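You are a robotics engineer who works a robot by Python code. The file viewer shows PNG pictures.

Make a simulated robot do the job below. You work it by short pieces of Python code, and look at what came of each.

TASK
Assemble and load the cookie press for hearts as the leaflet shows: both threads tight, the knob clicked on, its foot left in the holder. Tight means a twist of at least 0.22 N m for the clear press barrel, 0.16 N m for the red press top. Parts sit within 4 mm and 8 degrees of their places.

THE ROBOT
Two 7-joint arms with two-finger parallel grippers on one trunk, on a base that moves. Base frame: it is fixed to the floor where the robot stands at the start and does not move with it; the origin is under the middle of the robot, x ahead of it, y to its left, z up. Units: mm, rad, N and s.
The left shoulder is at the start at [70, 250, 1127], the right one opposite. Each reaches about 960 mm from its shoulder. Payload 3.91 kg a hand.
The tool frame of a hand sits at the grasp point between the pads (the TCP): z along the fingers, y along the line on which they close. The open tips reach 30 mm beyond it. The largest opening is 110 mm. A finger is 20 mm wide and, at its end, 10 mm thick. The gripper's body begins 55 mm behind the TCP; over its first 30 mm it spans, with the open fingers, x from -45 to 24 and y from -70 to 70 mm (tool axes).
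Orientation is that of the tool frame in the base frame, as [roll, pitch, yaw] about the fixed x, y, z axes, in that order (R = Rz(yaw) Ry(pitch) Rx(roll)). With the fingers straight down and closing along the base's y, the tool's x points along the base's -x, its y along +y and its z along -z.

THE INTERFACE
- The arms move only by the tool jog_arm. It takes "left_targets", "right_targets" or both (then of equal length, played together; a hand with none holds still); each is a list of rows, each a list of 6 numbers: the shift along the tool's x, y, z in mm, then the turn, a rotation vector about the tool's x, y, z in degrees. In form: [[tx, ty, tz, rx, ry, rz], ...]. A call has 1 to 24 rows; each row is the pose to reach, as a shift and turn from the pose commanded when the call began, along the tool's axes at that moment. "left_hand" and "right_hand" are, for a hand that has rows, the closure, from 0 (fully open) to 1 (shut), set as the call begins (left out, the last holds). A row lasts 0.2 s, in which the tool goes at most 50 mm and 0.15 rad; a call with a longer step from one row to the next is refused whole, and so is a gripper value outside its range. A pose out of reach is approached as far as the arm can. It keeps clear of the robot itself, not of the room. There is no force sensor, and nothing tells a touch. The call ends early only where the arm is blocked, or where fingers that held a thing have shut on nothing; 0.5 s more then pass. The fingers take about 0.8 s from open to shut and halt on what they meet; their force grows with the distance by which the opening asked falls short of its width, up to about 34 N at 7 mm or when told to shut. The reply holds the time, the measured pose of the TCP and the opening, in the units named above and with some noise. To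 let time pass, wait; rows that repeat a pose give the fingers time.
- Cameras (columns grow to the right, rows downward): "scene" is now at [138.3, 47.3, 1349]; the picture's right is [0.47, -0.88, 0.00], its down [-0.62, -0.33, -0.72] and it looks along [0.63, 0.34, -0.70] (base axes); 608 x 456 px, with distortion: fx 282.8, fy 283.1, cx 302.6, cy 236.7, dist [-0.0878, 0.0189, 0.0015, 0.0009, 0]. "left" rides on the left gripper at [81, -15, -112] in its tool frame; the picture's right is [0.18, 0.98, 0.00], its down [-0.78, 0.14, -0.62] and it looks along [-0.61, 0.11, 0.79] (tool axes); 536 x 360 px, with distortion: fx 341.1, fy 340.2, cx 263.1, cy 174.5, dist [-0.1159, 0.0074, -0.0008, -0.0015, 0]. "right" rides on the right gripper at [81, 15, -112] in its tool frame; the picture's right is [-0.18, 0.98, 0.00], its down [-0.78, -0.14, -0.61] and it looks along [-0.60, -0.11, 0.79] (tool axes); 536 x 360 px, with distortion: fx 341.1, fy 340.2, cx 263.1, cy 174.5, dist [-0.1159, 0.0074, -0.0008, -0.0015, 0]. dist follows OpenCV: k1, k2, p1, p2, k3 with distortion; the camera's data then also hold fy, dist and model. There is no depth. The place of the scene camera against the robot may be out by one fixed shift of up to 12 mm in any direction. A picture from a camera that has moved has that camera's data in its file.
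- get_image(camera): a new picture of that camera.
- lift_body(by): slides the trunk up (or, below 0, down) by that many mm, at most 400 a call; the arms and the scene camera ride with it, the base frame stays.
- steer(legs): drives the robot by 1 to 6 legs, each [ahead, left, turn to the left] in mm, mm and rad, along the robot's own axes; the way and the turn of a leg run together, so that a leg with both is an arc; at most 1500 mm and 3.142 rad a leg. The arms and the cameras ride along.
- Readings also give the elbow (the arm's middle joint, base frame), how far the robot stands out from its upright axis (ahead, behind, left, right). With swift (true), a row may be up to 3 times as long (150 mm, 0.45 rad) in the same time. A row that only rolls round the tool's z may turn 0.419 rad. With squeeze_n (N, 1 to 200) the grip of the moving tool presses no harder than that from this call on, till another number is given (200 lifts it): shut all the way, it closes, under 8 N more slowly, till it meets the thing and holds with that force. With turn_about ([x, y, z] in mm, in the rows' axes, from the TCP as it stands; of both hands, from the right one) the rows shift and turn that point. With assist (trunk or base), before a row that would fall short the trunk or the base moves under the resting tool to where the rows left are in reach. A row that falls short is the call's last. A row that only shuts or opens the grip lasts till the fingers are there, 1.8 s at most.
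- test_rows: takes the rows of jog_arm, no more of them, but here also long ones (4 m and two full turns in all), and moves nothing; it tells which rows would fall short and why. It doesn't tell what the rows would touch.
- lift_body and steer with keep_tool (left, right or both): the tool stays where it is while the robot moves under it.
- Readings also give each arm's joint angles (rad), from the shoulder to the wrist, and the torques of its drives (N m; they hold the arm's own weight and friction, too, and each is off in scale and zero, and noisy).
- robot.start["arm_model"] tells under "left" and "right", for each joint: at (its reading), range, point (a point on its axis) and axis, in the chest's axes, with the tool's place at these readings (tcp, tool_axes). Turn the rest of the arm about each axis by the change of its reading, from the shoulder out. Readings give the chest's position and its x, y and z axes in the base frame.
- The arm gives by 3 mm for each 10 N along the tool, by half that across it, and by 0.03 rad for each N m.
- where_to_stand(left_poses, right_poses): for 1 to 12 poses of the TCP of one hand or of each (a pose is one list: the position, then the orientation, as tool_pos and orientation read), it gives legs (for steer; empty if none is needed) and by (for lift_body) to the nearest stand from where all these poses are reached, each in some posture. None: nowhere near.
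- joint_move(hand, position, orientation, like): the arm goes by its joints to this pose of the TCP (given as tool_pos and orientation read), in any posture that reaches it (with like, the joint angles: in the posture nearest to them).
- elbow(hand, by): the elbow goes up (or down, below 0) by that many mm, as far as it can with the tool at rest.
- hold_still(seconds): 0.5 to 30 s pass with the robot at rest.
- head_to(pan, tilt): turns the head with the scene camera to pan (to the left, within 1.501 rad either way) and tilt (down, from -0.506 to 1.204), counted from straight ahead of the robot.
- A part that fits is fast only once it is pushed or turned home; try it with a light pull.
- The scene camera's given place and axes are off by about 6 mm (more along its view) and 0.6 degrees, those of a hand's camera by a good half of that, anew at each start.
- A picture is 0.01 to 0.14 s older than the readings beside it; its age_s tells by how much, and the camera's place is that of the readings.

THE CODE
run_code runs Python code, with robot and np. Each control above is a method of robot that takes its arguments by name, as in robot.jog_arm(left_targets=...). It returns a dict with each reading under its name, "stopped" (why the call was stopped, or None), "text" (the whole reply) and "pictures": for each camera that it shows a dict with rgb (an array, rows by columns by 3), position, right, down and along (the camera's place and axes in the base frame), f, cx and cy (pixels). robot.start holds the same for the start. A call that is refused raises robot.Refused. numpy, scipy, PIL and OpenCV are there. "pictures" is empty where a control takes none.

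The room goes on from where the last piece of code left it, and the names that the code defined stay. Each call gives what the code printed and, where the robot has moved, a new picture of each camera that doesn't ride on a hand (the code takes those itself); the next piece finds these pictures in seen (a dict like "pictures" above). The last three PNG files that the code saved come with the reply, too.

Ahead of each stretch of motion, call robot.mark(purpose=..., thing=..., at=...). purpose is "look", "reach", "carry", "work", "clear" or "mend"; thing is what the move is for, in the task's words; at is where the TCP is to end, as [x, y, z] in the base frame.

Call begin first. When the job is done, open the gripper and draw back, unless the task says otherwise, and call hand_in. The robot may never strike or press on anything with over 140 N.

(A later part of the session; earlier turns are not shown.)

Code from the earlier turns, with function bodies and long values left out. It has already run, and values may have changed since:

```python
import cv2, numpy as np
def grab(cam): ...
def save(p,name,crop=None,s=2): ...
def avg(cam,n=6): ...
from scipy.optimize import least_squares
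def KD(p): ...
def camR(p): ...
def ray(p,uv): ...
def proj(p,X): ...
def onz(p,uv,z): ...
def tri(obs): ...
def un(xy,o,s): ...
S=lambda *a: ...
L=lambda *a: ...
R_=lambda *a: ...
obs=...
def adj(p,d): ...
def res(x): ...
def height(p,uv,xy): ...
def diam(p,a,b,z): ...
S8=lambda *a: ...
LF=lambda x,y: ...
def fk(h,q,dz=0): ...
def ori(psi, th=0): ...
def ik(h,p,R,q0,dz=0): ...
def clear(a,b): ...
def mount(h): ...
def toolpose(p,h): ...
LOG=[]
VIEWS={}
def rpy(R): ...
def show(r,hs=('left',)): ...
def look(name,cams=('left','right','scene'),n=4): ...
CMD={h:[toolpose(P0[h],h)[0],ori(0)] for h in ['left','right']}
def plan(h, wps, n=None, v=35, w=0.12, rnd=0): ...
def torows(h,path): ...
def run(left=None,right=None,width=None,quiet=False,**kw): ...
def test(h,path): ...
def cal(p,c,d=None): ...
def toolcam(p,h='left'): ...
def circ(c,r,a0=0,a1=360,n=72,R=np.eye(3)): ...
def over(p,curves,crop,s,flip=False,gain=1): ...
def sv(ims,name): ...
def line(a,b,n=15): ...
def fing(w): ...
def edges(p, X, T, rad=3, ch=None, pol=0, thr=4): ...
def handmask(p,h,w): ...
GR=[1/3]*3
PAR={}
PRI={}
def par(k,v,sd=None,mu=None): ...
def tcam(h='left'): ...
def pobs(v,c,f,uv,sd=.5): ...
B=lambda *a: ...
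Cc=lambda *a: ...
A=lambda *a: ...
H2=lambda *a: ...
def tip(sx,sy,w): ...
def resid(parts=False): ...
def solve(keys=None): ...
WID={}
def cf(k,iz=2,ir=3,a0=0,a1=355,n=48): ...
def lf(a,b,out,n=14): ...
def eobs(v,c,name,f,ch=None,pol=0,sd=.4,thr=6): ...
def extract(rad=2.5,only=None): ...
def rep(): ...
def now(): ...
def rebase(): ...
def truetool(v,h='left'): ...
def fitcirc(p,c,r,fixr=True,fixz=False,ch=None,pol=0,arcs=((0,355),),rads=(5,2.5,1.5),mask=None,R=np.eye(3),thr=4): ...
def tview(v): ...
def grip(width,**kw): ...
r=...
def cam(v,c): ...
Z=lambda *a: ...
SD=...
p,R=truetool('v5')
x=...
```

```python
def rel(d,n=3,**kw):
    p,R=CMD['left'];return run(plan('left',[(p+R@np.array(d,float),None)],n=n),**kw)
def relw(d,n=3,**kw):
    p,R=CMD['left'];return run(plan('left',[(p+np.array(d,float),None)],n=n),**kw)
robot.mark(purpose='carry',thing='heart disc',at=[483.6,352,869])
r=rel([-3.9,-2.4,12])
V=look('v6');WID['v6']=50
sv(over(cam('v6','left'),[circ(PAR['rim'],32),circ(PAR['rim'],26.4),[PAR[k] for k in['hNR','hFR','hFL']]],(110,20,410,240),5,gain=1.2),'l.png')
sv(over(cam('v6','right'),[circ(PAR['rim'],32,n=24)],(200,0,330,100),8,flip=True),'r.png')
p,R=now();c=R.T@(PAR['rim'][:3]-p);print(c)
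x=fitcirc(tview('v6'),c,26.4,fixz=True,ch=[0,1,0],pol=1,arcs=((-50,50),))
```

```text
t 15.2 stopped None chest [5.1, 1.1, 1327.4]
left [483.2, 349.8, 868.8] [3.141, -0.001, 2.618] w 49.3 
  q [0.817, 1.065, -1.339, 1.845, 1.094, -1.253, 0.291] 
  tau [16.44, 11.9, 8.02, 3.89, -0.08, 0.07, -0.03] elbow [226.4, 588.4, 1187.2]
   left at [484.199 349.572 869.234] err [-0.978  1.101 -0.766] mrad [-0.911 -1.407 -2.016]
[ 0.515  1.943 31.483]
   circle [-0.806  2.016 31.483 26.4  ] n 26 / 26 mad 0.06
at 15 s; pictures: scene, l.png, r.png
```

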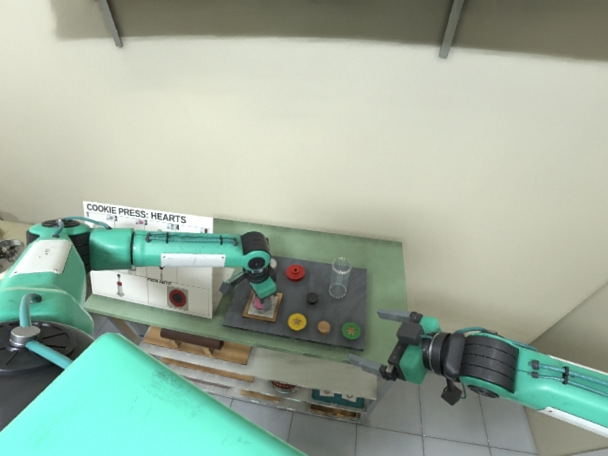

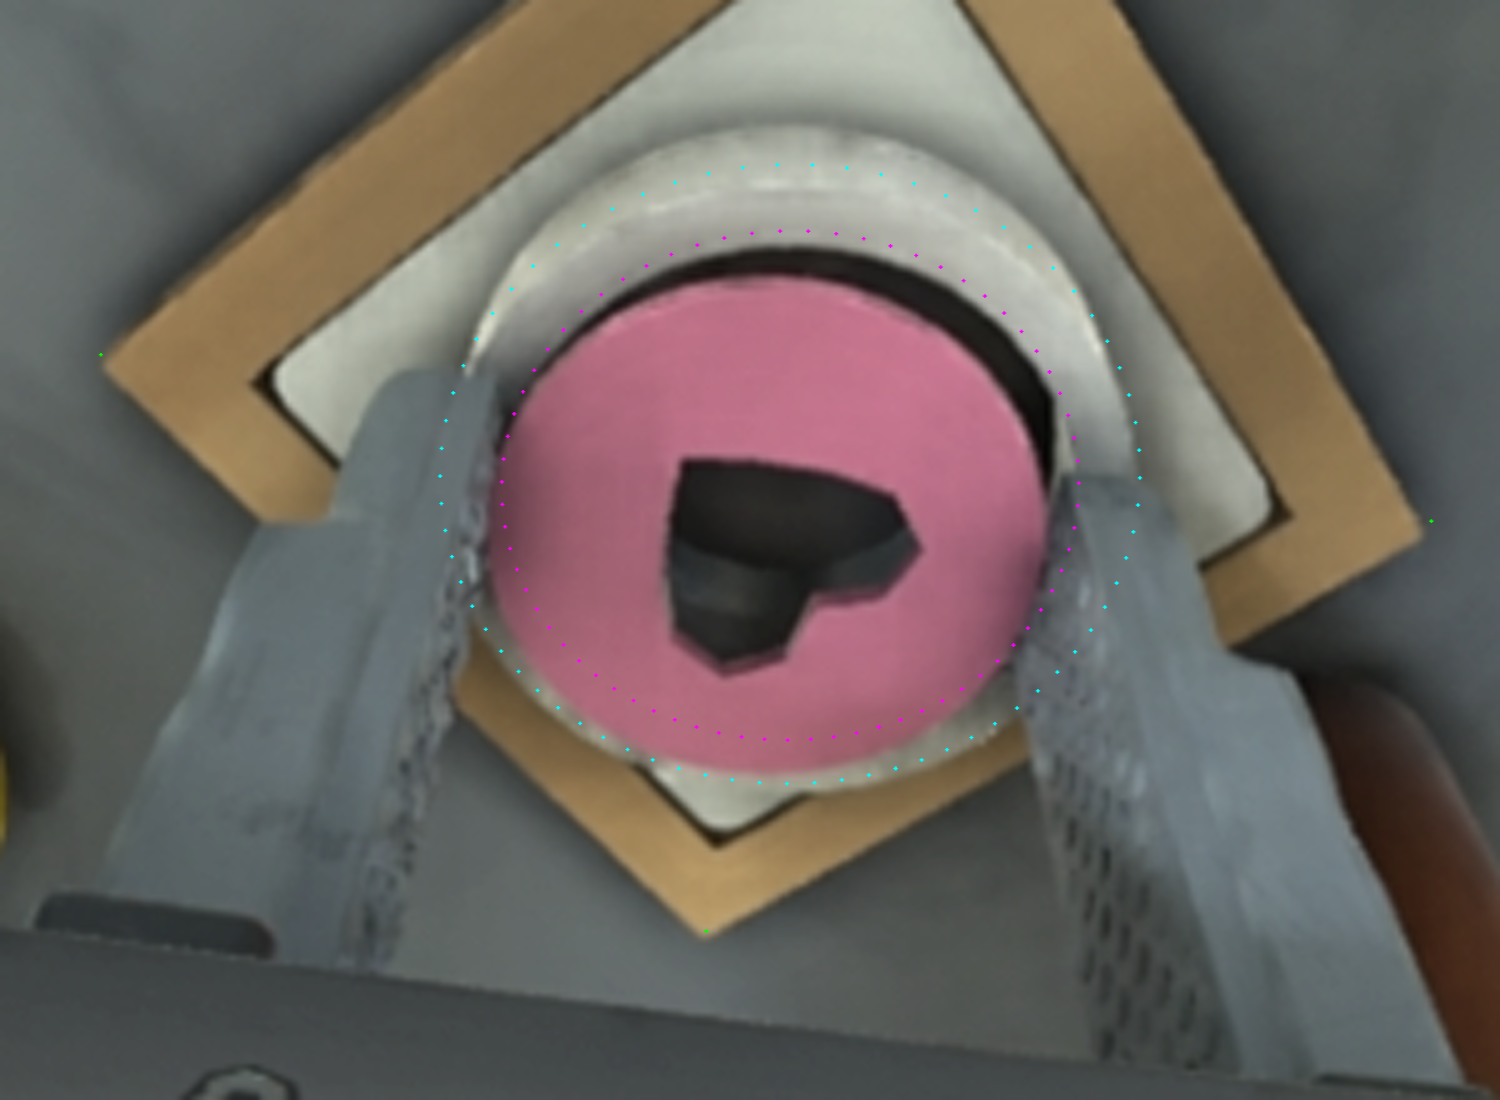

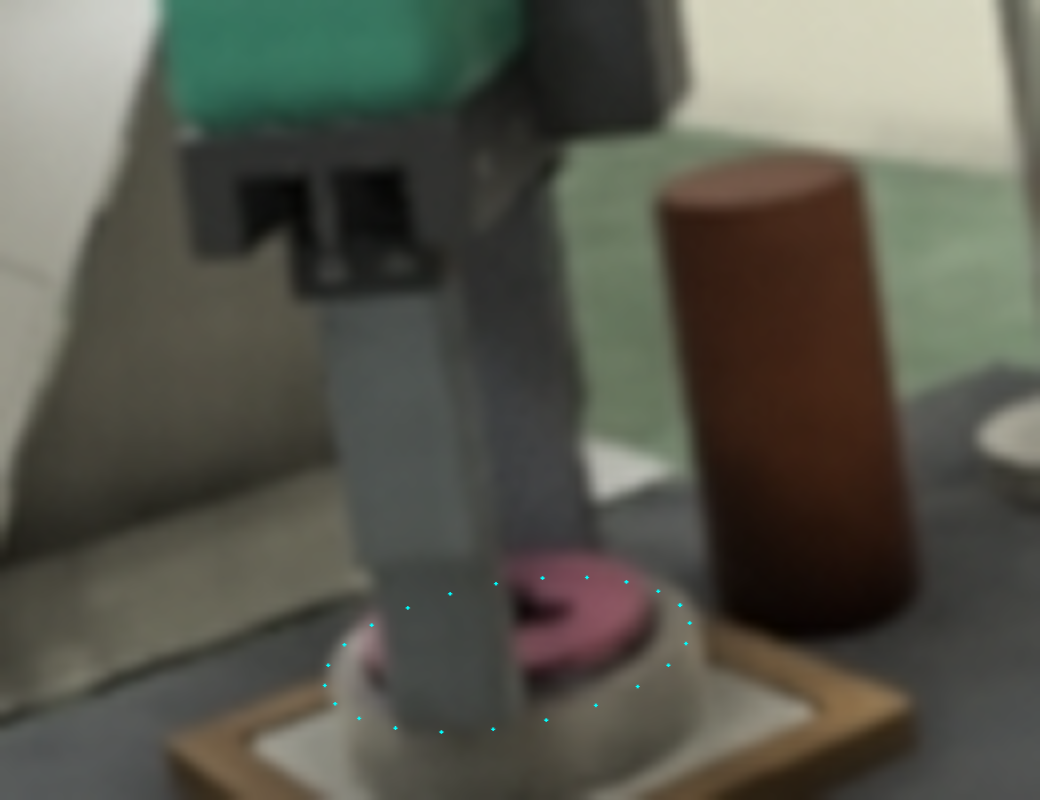

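```python
Z=lambda *a:un(a,(110,20),5)
pobs('v6','left','hNR',Z(101,368));pobs('v6','left','hFR',Z(706,940));pobs('v6','left','hFL',Z(1426,537))
eobs('v6','left','rimi',cf('rim',2,4,a0=95,a1=200,n=24),[0,1,0],1)
for rad in(4,2):
    extract(rad,['v6']);SD=solve()
for k in ['cal_left','rim','tip','v_v6_left']: print(k,PAR[k],SD[k].round(1))
p,R=truetool('v6');print(p,R.T@(PAR['rim'][:3]-p))
x=fitcirc(tview('v6'),[-1.5,0,26],25.27,ch=[1,-1,0],pol=-1)
print(grab('left')['position'],VIEWS['v6']['left']['position'])
```

```text
cal_left [-0.465  1.224  7.789  1.976  1.252  6.506] [0.3 0.4 0.7 1.8 1.5 1.1]
rim [484.928 351.392 837.88   32.055  26.408] [0.4 0.3 0.8 0.1 0. ]
tip [ 9.736  0.475 29.796] [0.1 0.2 0.5]
v_v6_left [ 0.114 -0.692 -0.403  1.49   0.256 -0.2  ] [0.4 0.4 0.4 1.7 1.7 1.7]
[483.353 350.034 869.011] [-0.675  1.973 31.13 ]
   circle [-1.138  0.024 26.17  25.27 ] n 89 / 89 mad 0.24
[406.6 377.6 981.1] [406.6 377.6 981.1]
at 15 s; pictures: none, as the robot has not moved
```

```python
r=rel([0.3,1.3,0.5],n=2)
V=look('v7');WID['v7']=50
p,R=now();c=R.T@(PAR['rim'][:3]-p);print(c)
x=fitcirc(tview('v7'),c,26.4,fixz=True,ch=[0,1,0],pol=1,arcs=((-50,50),))
sv(over(cam('v7','left'),[circ(PAR['rim'],32),circ(PAR['rim'],26.4),[PAR[k] for k in['hNR','hFR','hFL']]],(110,20,410,240),5,gain=1.2),'l.png')
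```

```text
t 16.0 stopped None chest [5.0, 1.1, 1327.4]
left [483.5, 350.7, 870.1] [3.14, -0.001, 2.618] w 49.3 
  q [0.815, 1.066, -1.339, 1.843, 1.096, -1.251, 0.288] 
  tau [16.45, 11.87, 8.45, 3.54, 0.05, 0.15, -0.09] elbow [227.8, 592.1, 1184.5]
   left at [482.919 351.096 869.011] err [-2.649  1.349 -0.489] mrad [ 0.171 -2.786 -3.266]
[-1.516  1.218 31.137]
   circle [-1.052  0.195 31.137 26.4  ] n 26 / 26 mad 0.03
at 16 s; pictures: scene, l.png
```

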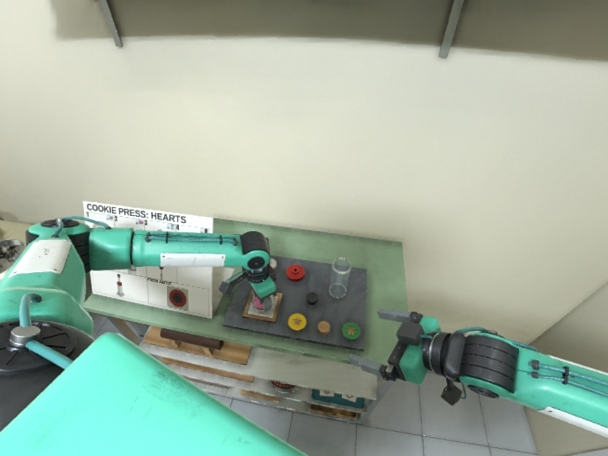

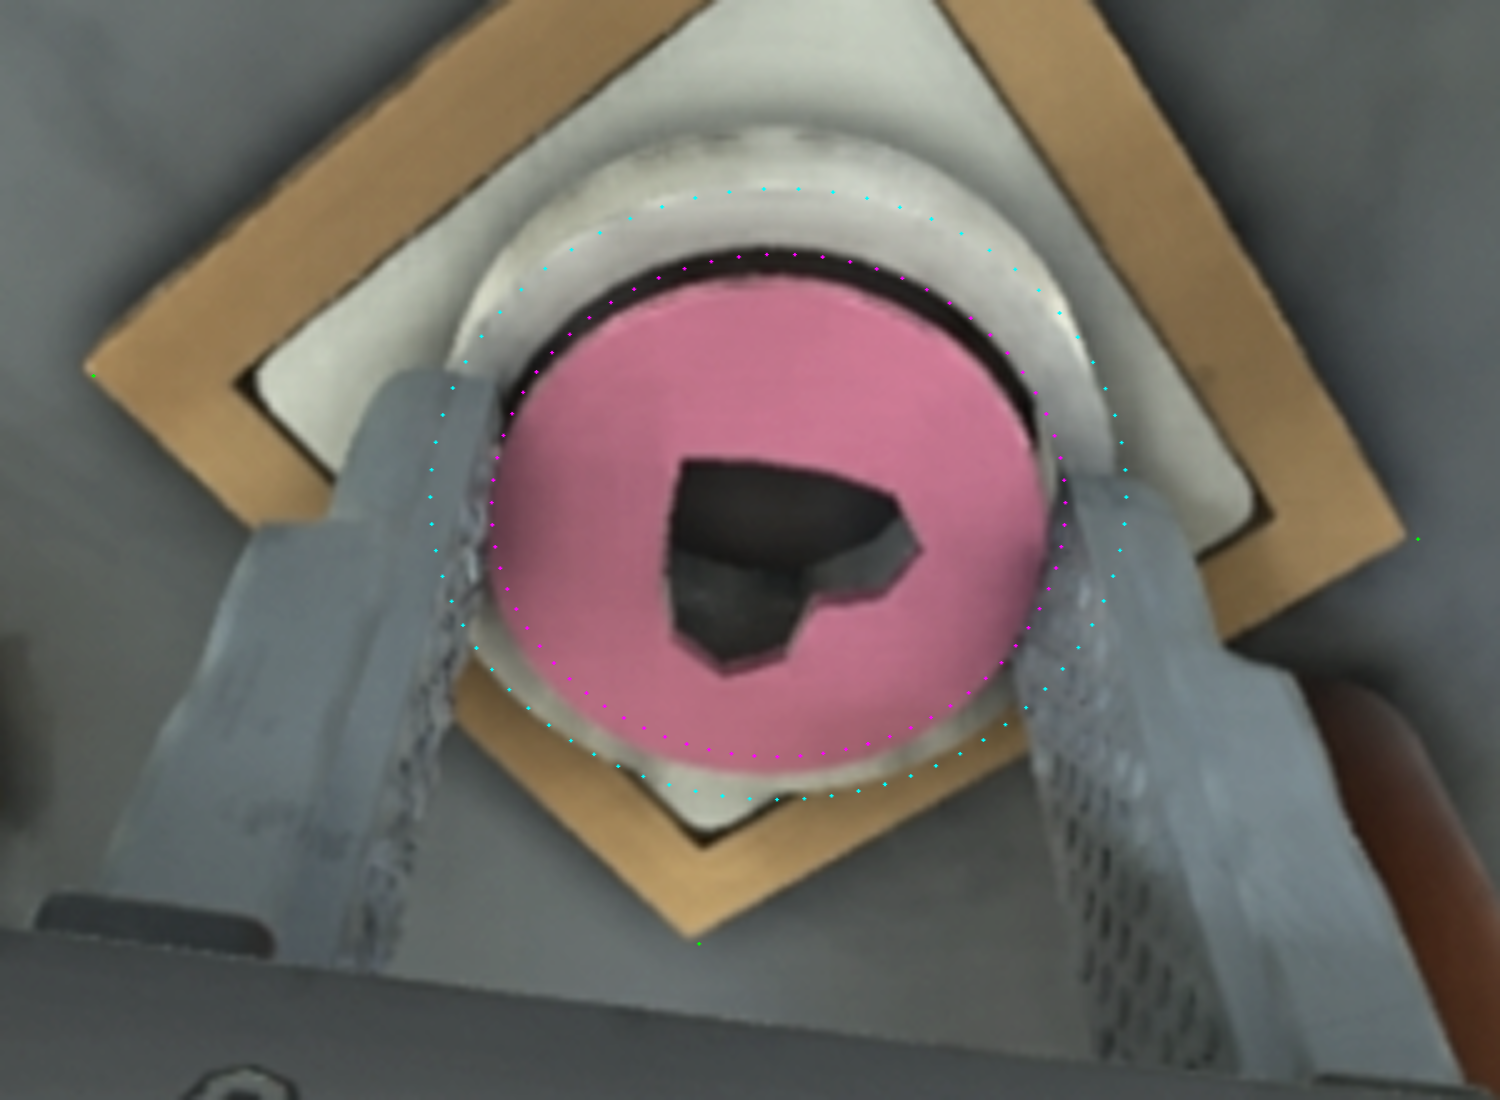

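```python
robot.mark(purpose='clear',thing='heart disc',at=[483.6,351.5,869])
r=grip(60)
V=look('v8');WID['v8']=60
sv(over(cam('v8','left'),[circ(np.r_[PAR['rim'][:2],824],25.3)],(110,20,410,240),5,gain=1.2),'l.png')
```

```text
t 16.6 stopped None chest [5.0, 1.1, 1327.4]
left [483.6, 351.1, 870.1] [3.141, -0.001, 2.618] w 60.3 
  q [0.817, 1.066, -1.339, 1.841, 1.098, -1.251, 0.284] 
  tau [16.44, 11.54, 8.11, 3.89, -0.05, 0.03, -0.02] elbow [227.8, 592.1, 1184.5]
   left at [483.084 351.539 869.032] err [-2.483  1.792 -0.468] mrad [-0.456 -1.544 -3.1  ]
at 17 s; pictures: scene, l.png
```

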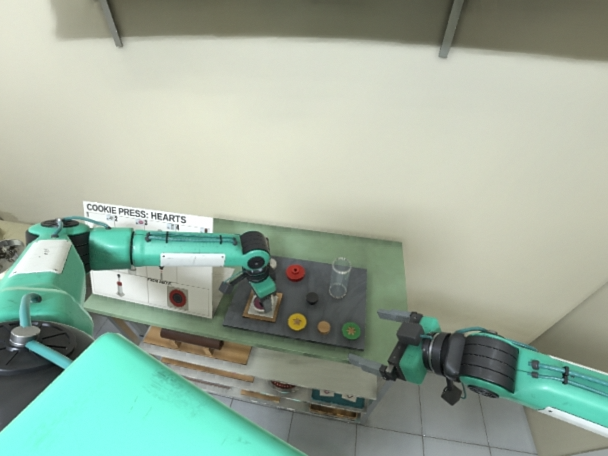

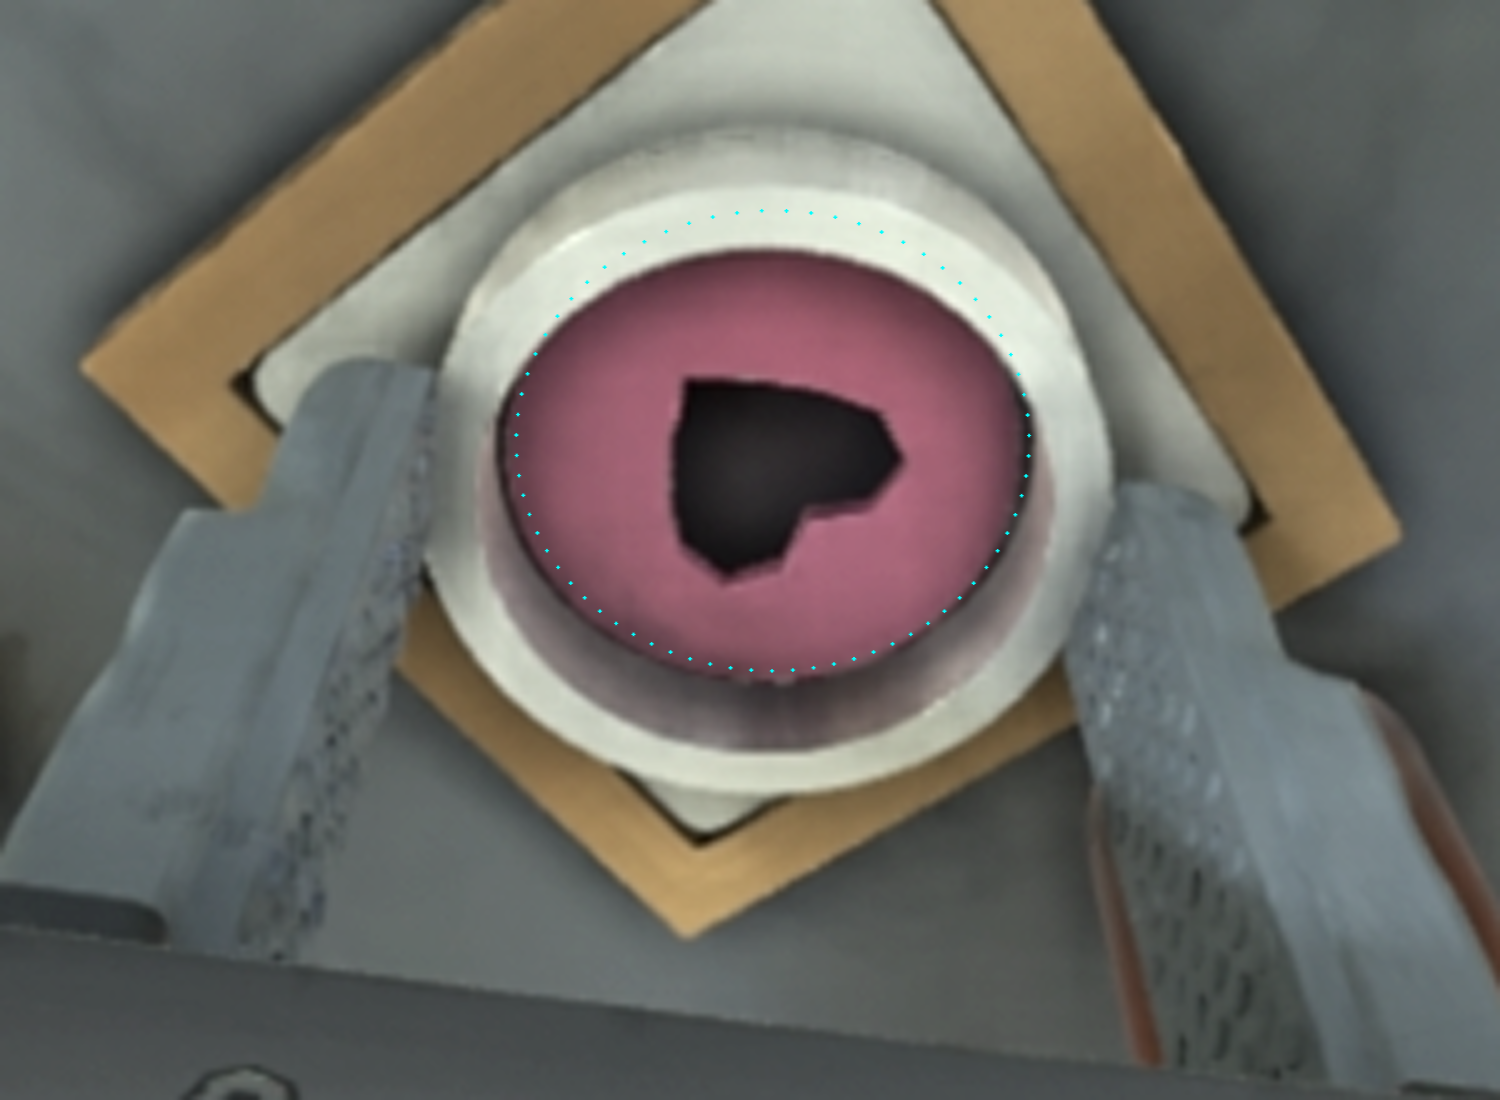

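```python
pobs('v8','left','hNR',Z(79,368));pobs('v8','left','hFR',Z(688,941));pobs('v8','left','hFL',Z(1404,536))
eobs('v8','left','rimi',cf('rim',2,4),[0,1,0],1);eobs('v8','left','rimo',cf('rim'),[0,1,0],-1)
par('bar',[632,178,818,27,937],30)
for c,uv in obs['barB'].items():
    if c!='left': pobs('start',c,'bar',uv,1)
pobs('start','scene',lambda:PAR['bar'][[0,1,4]],S(1096,312),1)
pobs('v1','right',lambda:PAR['bar'][[0,1,4]],H2(195,198),1)
for rad in(3,2):
    extract(rad,['v8']);SD=solve()
for k in ['cal_left','rim','tip','bar']: print(k,PAR[k],SD[k].round(1))
x=fitcirc(cam('v8','left'),np.r_[PAR['rim'][:2],825],25.27,ch=[1,-1,0],pol=-1,arcs=((-130,60),))
b=PAR['bar'];cv=[circ(b,27,n=24),circ(b[[0,1,4]],27,n=24)]
sv([over(cam('v1','right'),cv,(50,0,140,120),8),over(cam('v1','scene'),cv,(320,250,360,305),16)],'a.png')
sv([over(cam('v2','left'),cv,(295,180,365,245),10),over(cam('start','right'),cv,(325,130,405,225),10)],'b.png')
```

```text
cal_left [-0.466  1.324  7.746  2.55   1.291  6.34 ] [0.2 0.4 0.7 1.7 1.5 1.1]
rim [484.851 351.295 837.773  32.019  26.455] [0.4 0.3 0.7 0.1 0. ]
tip [ 9.734  0.491 29.799] [0.1 0.2 0.5]
bar [632.808 174.646 818.309  27.    940.649] [ 2.   1.5  3.5 30.   1.3]
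   circle [485.629 350.919 825.038  25.27 ] n 48 / 48 mad 0.12
at 17 s; pictures: a.png, b.png
```

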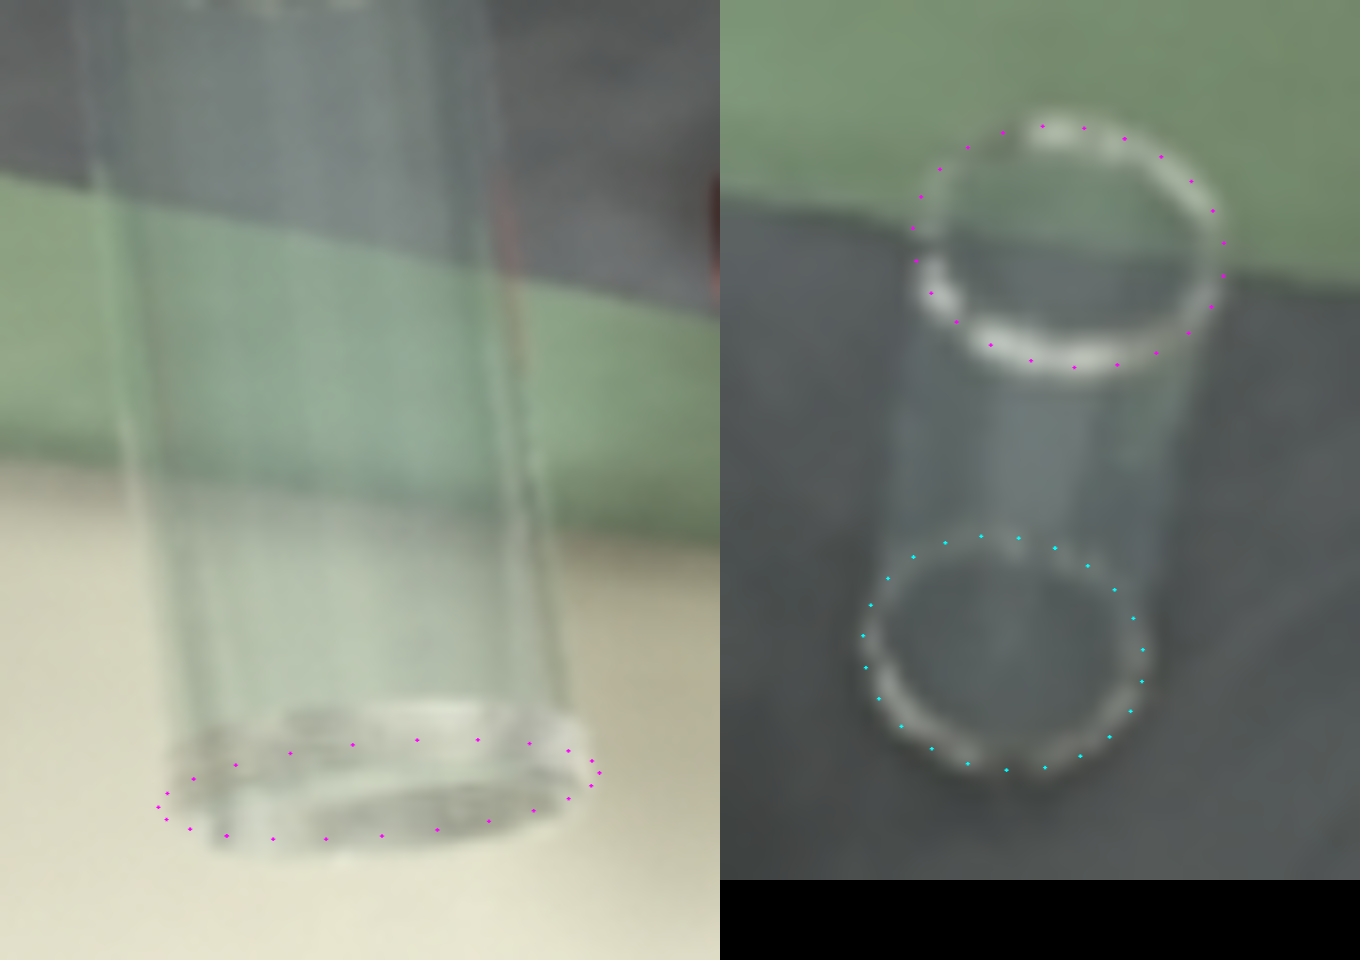

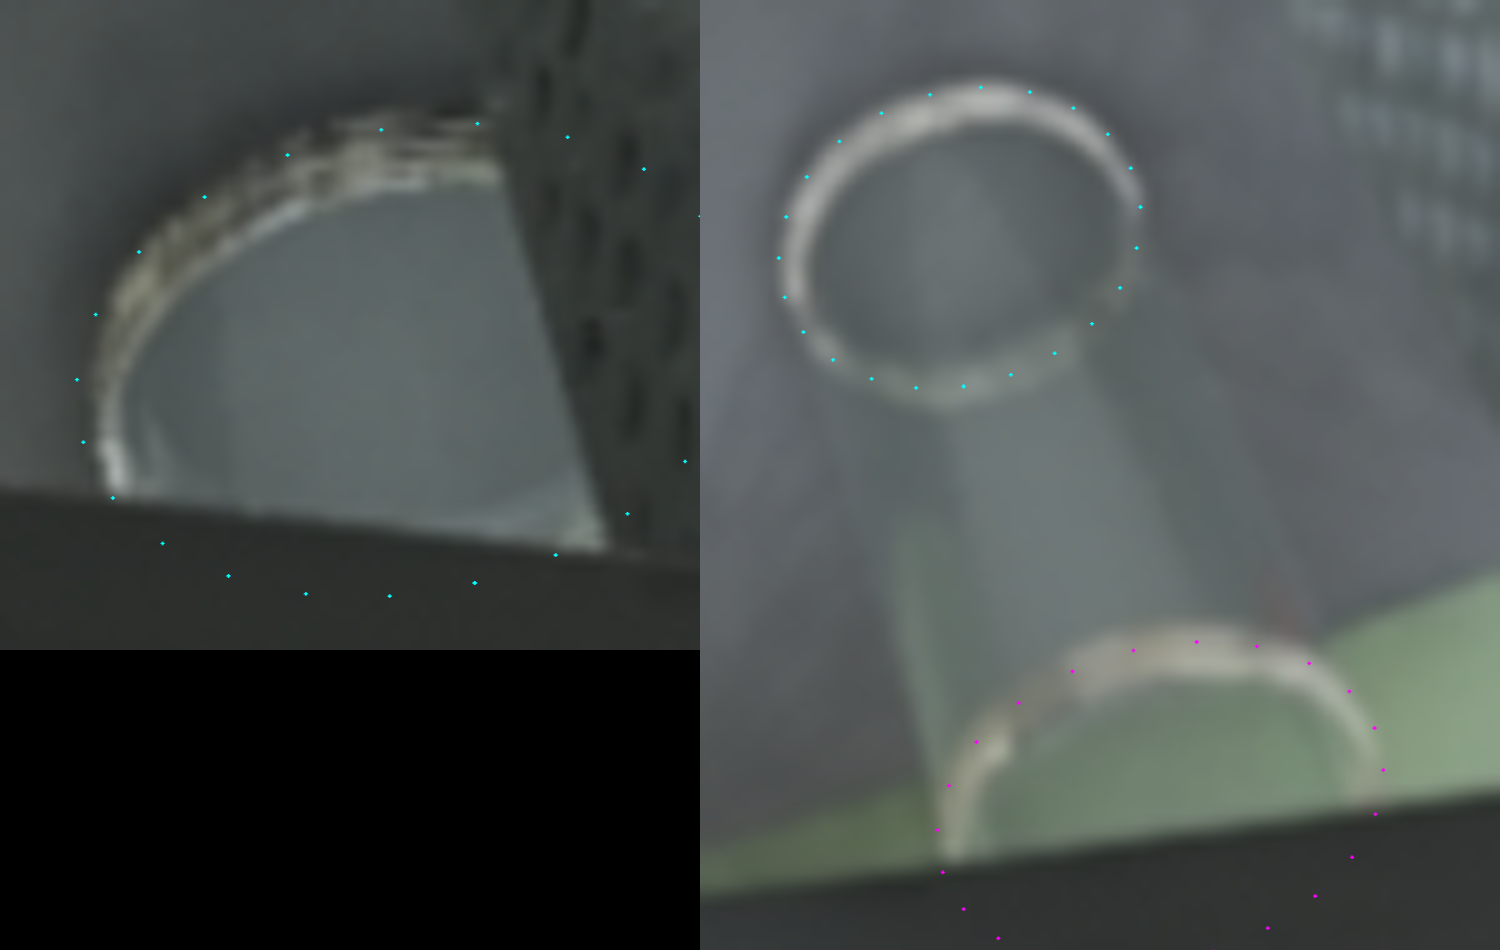

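```python
def now():
    p,R=toolpose(grab('left'),'left');return (p+np.array(LOG[-1]['left_tool_pos'])+[.4,.4,-.7])/2,R
CMD['left'][0]=CMD['left'][0]+[-1.5,1.3,-.5]
robot.mark(purpose='reach',thing='clear press barrel',at=[633,175,985])
pl=plan('left',[((488,347,950),ori(-15)),((590,225,1000),ori(80)),((633,175,985),ori(115))],n=23,rnd=25)
test('left',pl)
r=run(pl,width=78)
V=look('b1');WID['b1']=78
b=PAR['bar'];cv=[circ([b[0],b[1],815],26,n=36),circ([b[0],b[1],942],26,n=36)]
sv(over(cam('b1','left'),cv,(0,0,536,250),3,gain=1.2),'l.png')
sv(over(cam('b1','right'),cv,(20,0,200,200),5,flip=True),'r.png')
```

```text
every row is in reach
t 22.4 stopped None chest [4.1, -0.2, 1325.7]
left [633.0, 173.7, 985.8] [-3.14, 0.002, -1.135] w 78.2 
  q [0.976, 0.522, -1.058, 1.529, 1.045, -1.712, 2.841] 
  tau [25.73, 4.67, 8.84, 4.95, -0.06, 0.13, -0.05] elbow [369.0, 433.8, 1134.3]
   left at [634.985 175.38  985.313] err [1.985 0.38  0.313] mrad [ 2.881  0.396 -1.242]
at 22 s; pictures: scene, l.png, r.png
```

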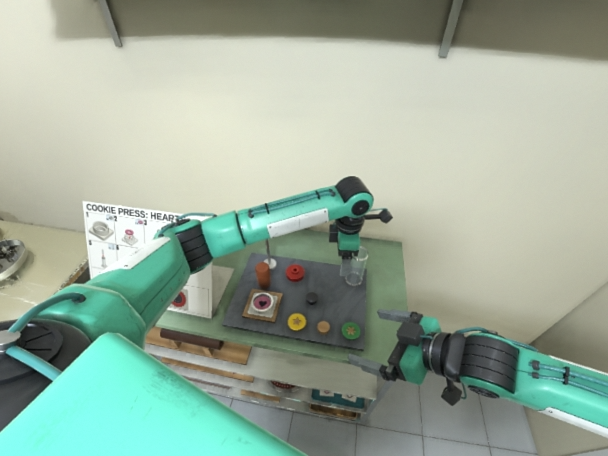

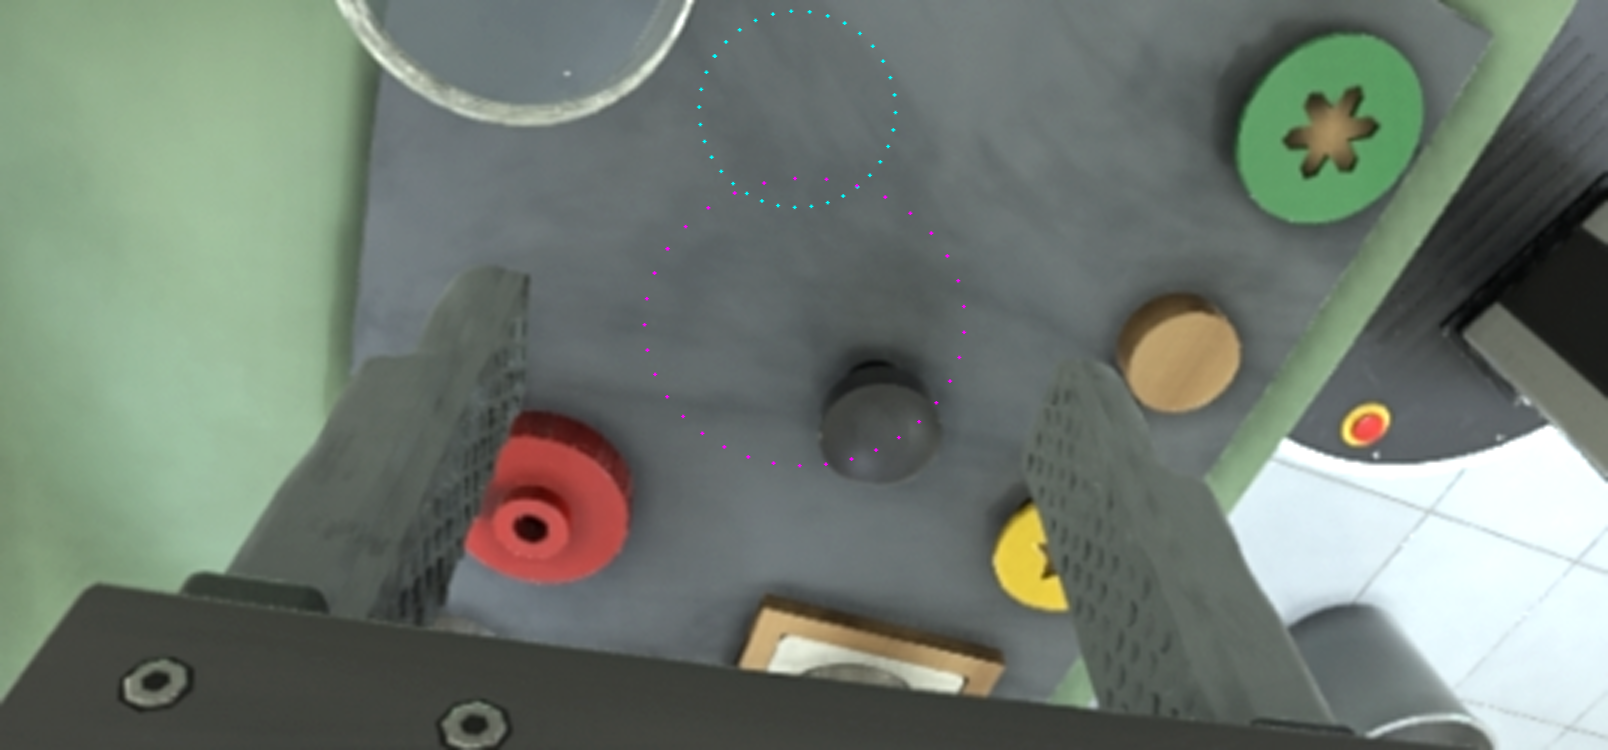

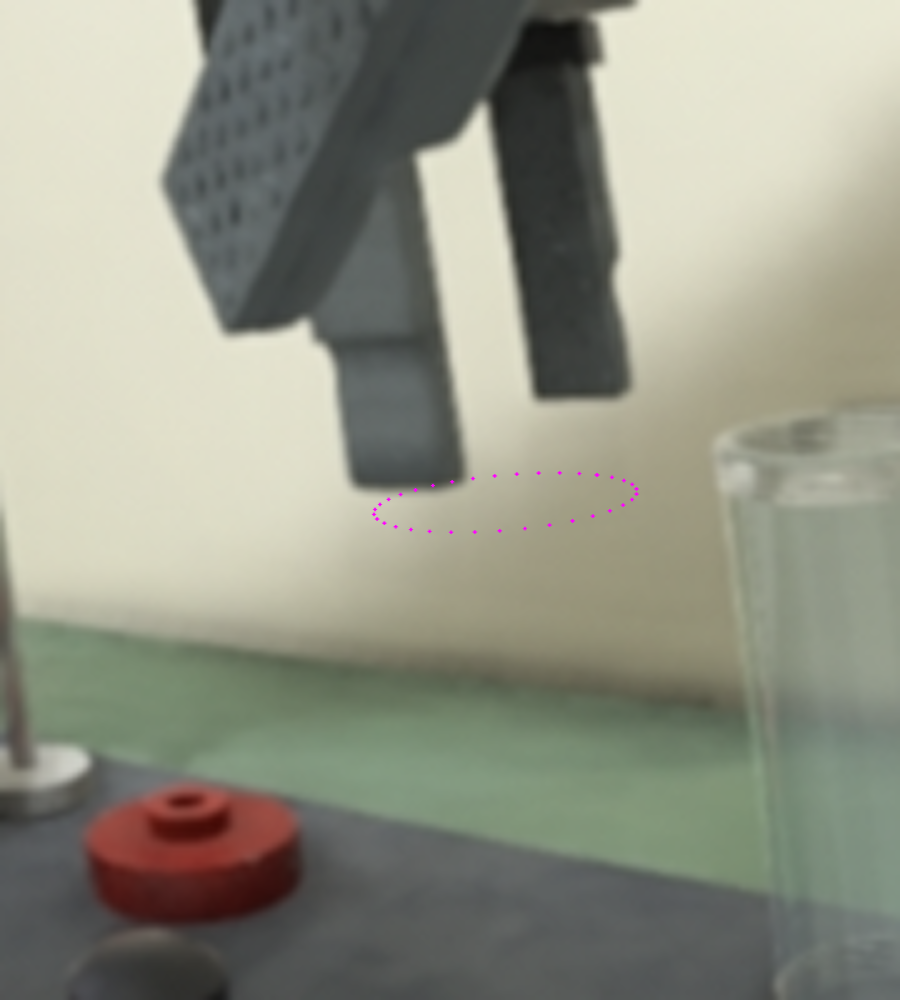

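```python
V=look('b1b');WID['b1b']=78
sv([over(cam(v,'scene'),[],(215,215,395,360),4) for v in['v8','b1b']],'a.png')
sv(over(cam('b1b','right'),[],(0,0,120,140),8),'r.png')
c=onz(cam('b1b','left'),[170,-15],942);print(c)
x=fitcirc(cam('b1b','left'),c,26,fixz=True,fixr=False,ch=GR,pol=-1,rads=(8,4,2),thr=10)
sv([over(cam('b1b','left'),[circ(x,x[3])],(100,0,250,70),6),over(cam('b1b','scene'),[circ(x,x[3],n=20),circ(np.r_[x[:2],815],x[3],n=20)],(330,235,380,295),12)],'l.png')
for p,R in pl[10:]: print(p)
```

```text
[698.001 150.425 942.   ]
   circle [700.208 148.052 942.     26.182] n 34 / 89 mad 0.01
[546.021 277.602 978.442]
[553.144 269.082 981.933]
[560.267 260.563 985.425]
[567.39  252.043 988.917]
[574.513 243.524 992.408]
[581.636 235.004 995.9  ]
[588.887 226.365 998.599]
[596.73  217.174 997.652]
[604.881 207.697 994.809]
[613.031 198.219 991.966]
[621.182 188.742 989.123]
[629.332 179.265 986.279]
[633. 175. 985.]
at 22 s; pictures: a.png, r.png, l.png
```

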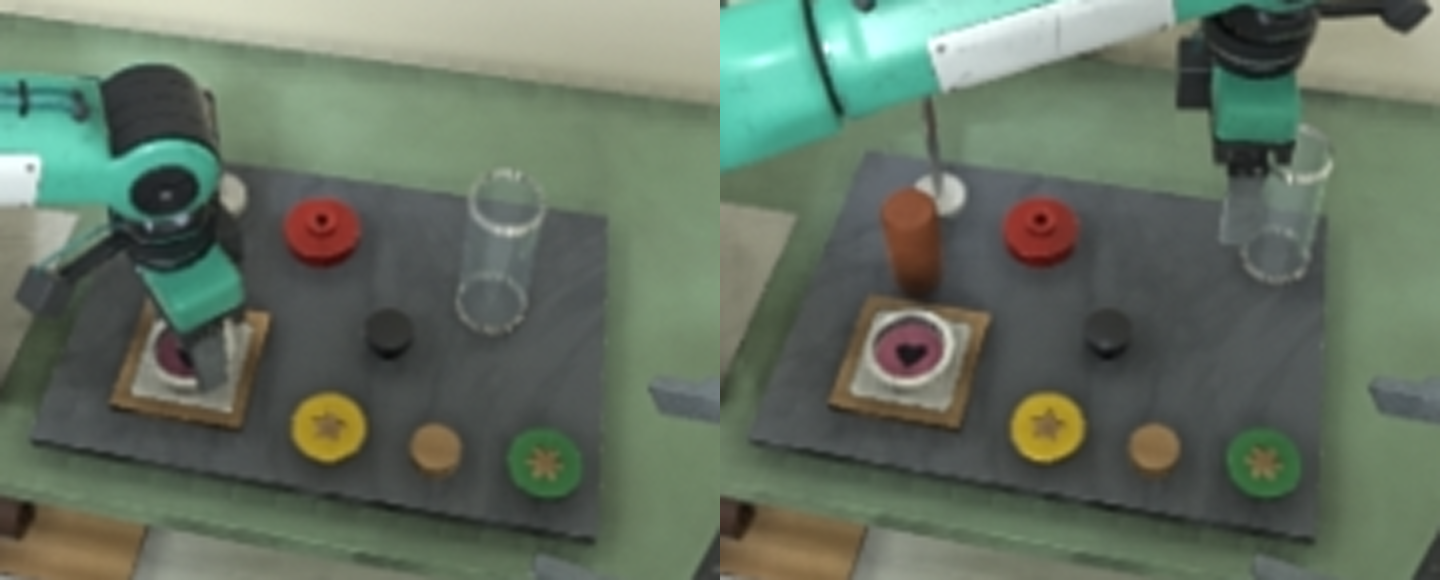

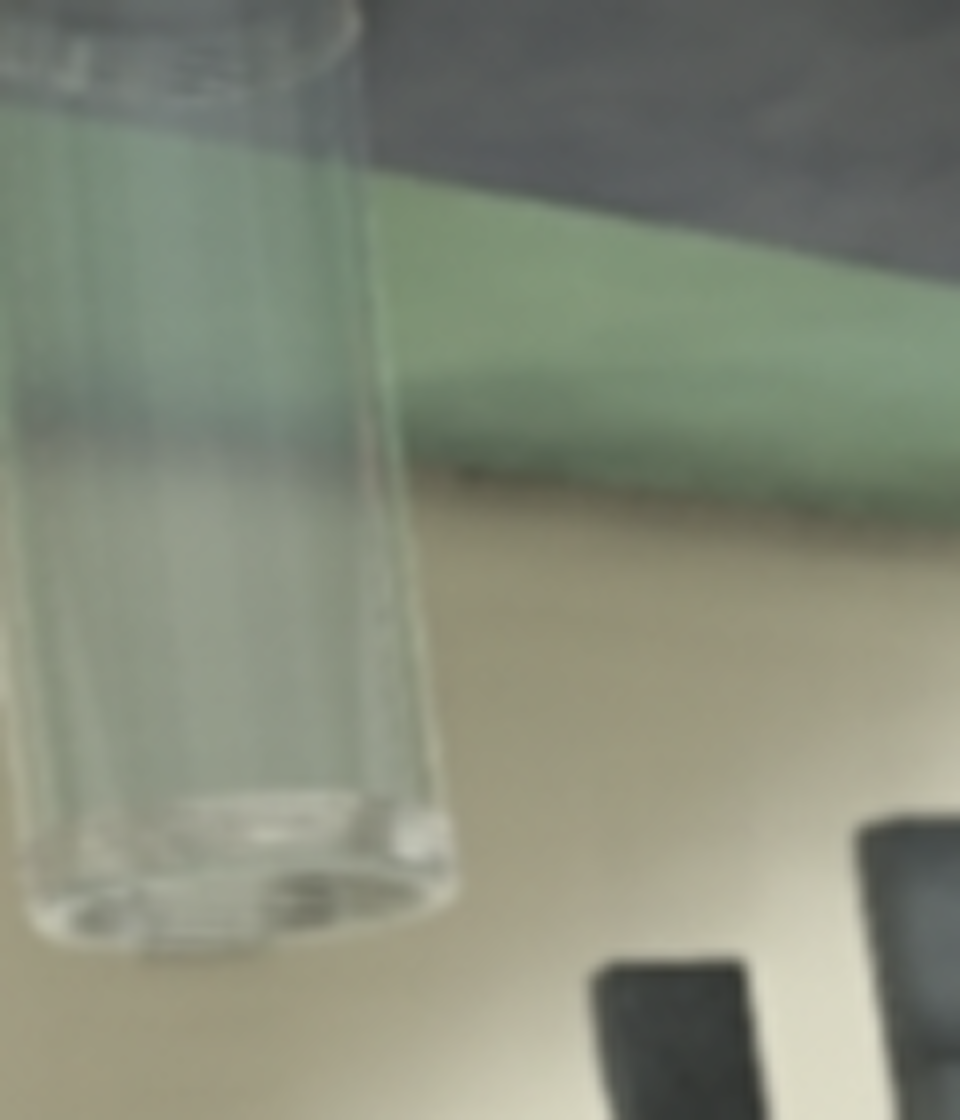

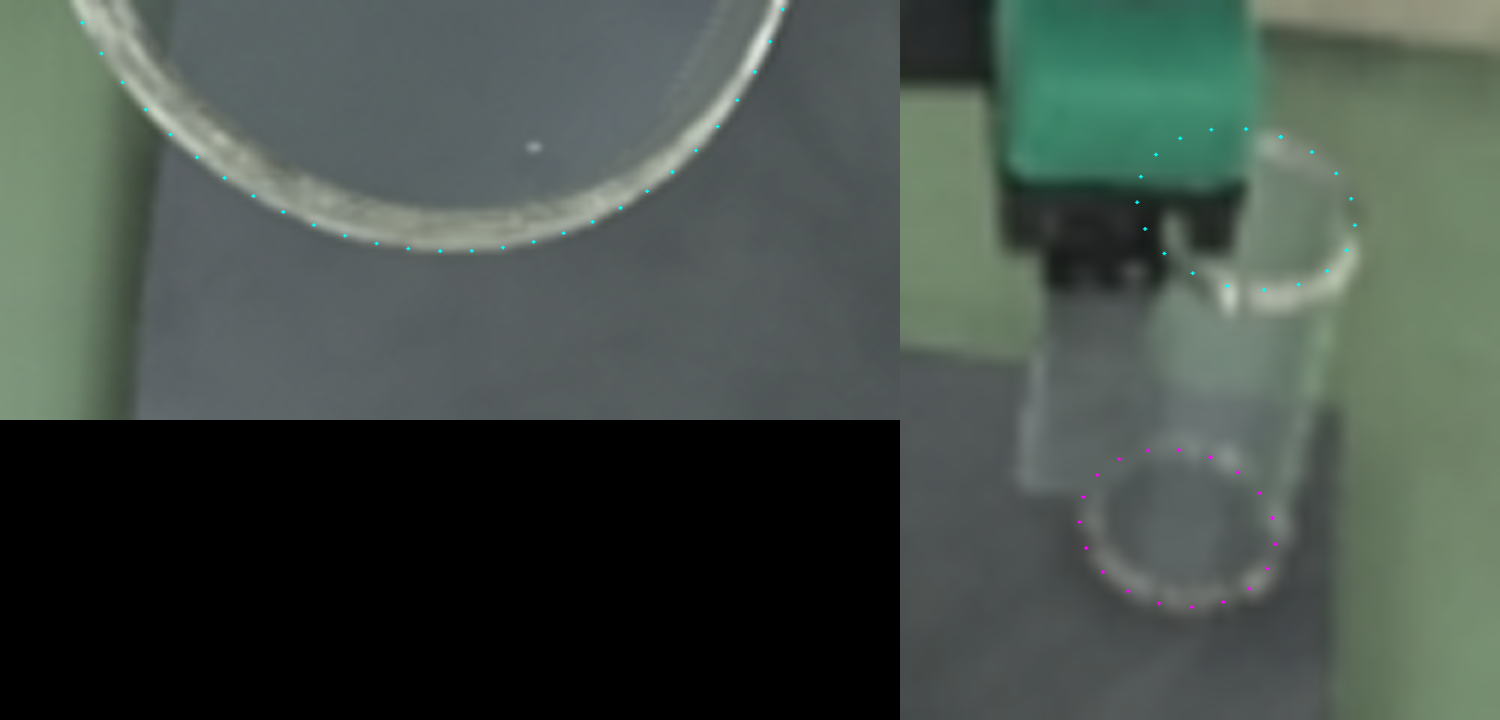

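```python
w=onz(cam('v1','scene'),[402,241],805);print(w,(w[:2]-[700,148])@[.956,.292])
robot.mark(purpose='reach',thing='clear press barrel',at=[700,148,978])
r=run(plan('left',[((699.5,148,980),ori(115))],n=4))
V=look('b2');WID['b2']=78
cv=[circ([700,148,815],26,n=36),circ([700,148,942],26,n=36)]
sv(over(cam('b2','left'),cv,(130,0,400,200),5,gain=1.2),'l.png')
```

```text
[953.059  43.31  805.   ] 211.3548198248976
t 23.7 stopped None chest [5.8, -0.9, 1325.5]
left [699.3, 148.1, 980.9] [3.141, 0.002, -1.135] w 78.2 
  q [1.063, 0.372, -1.08, 1.236, 1.026, -1.66, 2.726] 
  tau [28.5, 3.1, 7.67, 5.0, -0.13, 0.13, -0.05] elbow [405.4, 377.6, 1152.3]
   left at [700.554 150.045 980.205] err [1.054 2.045 0.205] mrad [ 2.546  0.705 -1.295]
at 24 s; pictures: scene, l.png
```

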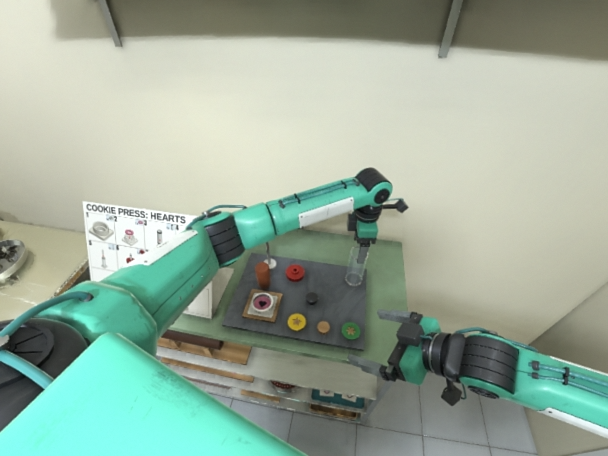

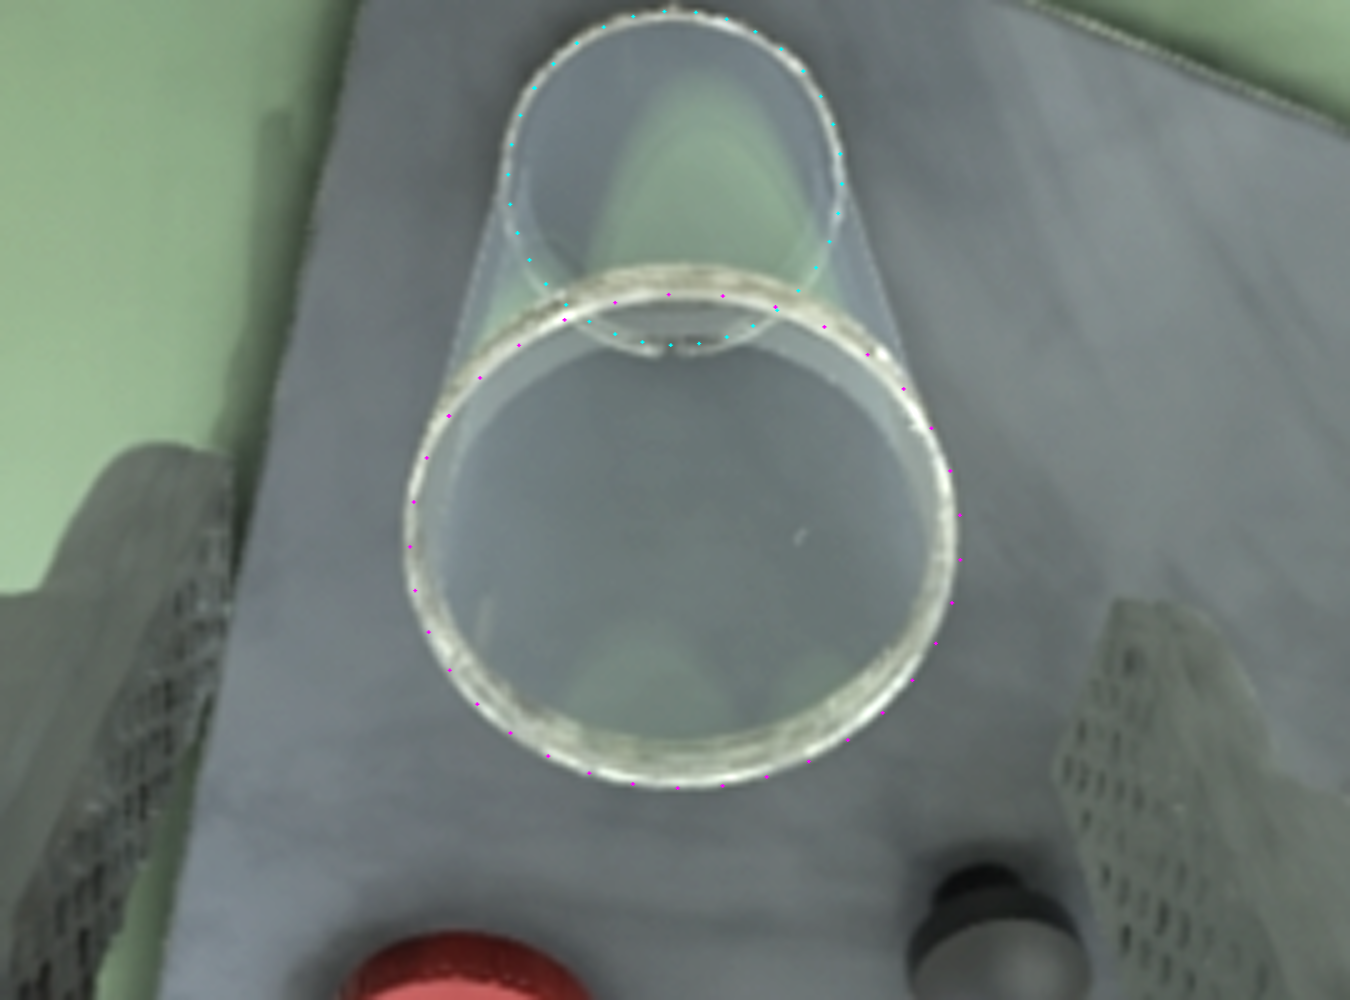

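```python
for v in['b1','b2']:
    eobs(v,'left','cap',cf('cap'),[1,-.3,-.3],-1,.6);eobs(v,'left','green',cf('green'),[-.5,1,-.5],-1,.6);eobs(v,'left','star',cf('star'),[.5,.5,-1],-1,.6)
for rad in(3.5,2):
    extract(rad,['b1','b2']);SD=solve()
for k in ['cal_left','rim','tip','cap','dough','v_b1_left','v_b2_left']: print(k,PAR[k],SD[k].round(1))
p,R=truetool('b2');print(p)
x=fitcirc(cam('b2','left'),[700,148,817],26.5,fixz=True,fixr=False,ch=GR,pol=-1,rads=(3,2),thr=8)
x2=fitcirc(cam('b2','left'),[700,148,942],26,fixz=True,fixr=False,ch=GR,pol=-1,rads=(3,2),thr=8,arcs=((35,215),))
robot.mark(purpose='reach',thing='clear press barrel',at=[700.5,148,932])
r=relw([x2[0]-p[0],x2[1]-p[1],932-p[2]],n=4,width=66)
V=look('b3');WID['b3']=66
cv=[circ([*x2[:2],815],26,n=36),circ(x2,26,n=36)]
sv(over(cam('b3','left'),cv,(130,0,400,250),5,gain=1.2),'l.png')
```

```text
cal_left [-0.564  1.359  7.225  2.472  2.164  5.672] [0.2 0.4 0.6 1.5 1.2 1.1]
rim [484.577 351.481 838.243  32.01   26.447] [0.3 0.3 0.6 0.  0. ]
tip [ 9.763  0.637 29.866] [0.1 0.2 0.5]
cap [631.579 321.979 829.924  29.883 847.     11.5  ] [ 0.3  0.3  0.7  0.1 30.  30. ]
dough [554.353 389.763 898.707  19.313] [0.5 0.3 0.8 0.2]
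v_b1_left [ 0.285 -0.384 -0.317  0.663  1.322 -1.123] [0.5 0.5 0.4 1.5 1.4 1.3]
v_b2_left [ 0.435  0.167 -0.315 -0.091  1.448 -0.568] [0.5 0.5 0.4 1.5 1.4 1.4]
[700.075 149.643 980.563]
   circle [699.551 148.078 817.     26.967] n 75 / 89 mad 0.13
   circle [699.87  147.827 942.     26.158] n 46 / 46 mad 0.11
t 24.8 stopped None chest [5.9, -0.9, 1325.4]
left [699.4, 145.4, 930.5] [3.138, 0.006, -1.137] w 66.4 
  q [1.019, 0.347, -1.115, 1.162, 1.0, -1.574, 2.7] 
  tau [28.26, 2.8, 7.99, 4.97, -0.03, 0.14, -0.05] elbow [399.8, 370.8, 1132.7]
   left at [699.88  146.91  930.129] err [ 0.586  0.726 -1.308] mrad [ 5.575  5.287 -1.856]
at 25 s; pictures: scene, l.png
```

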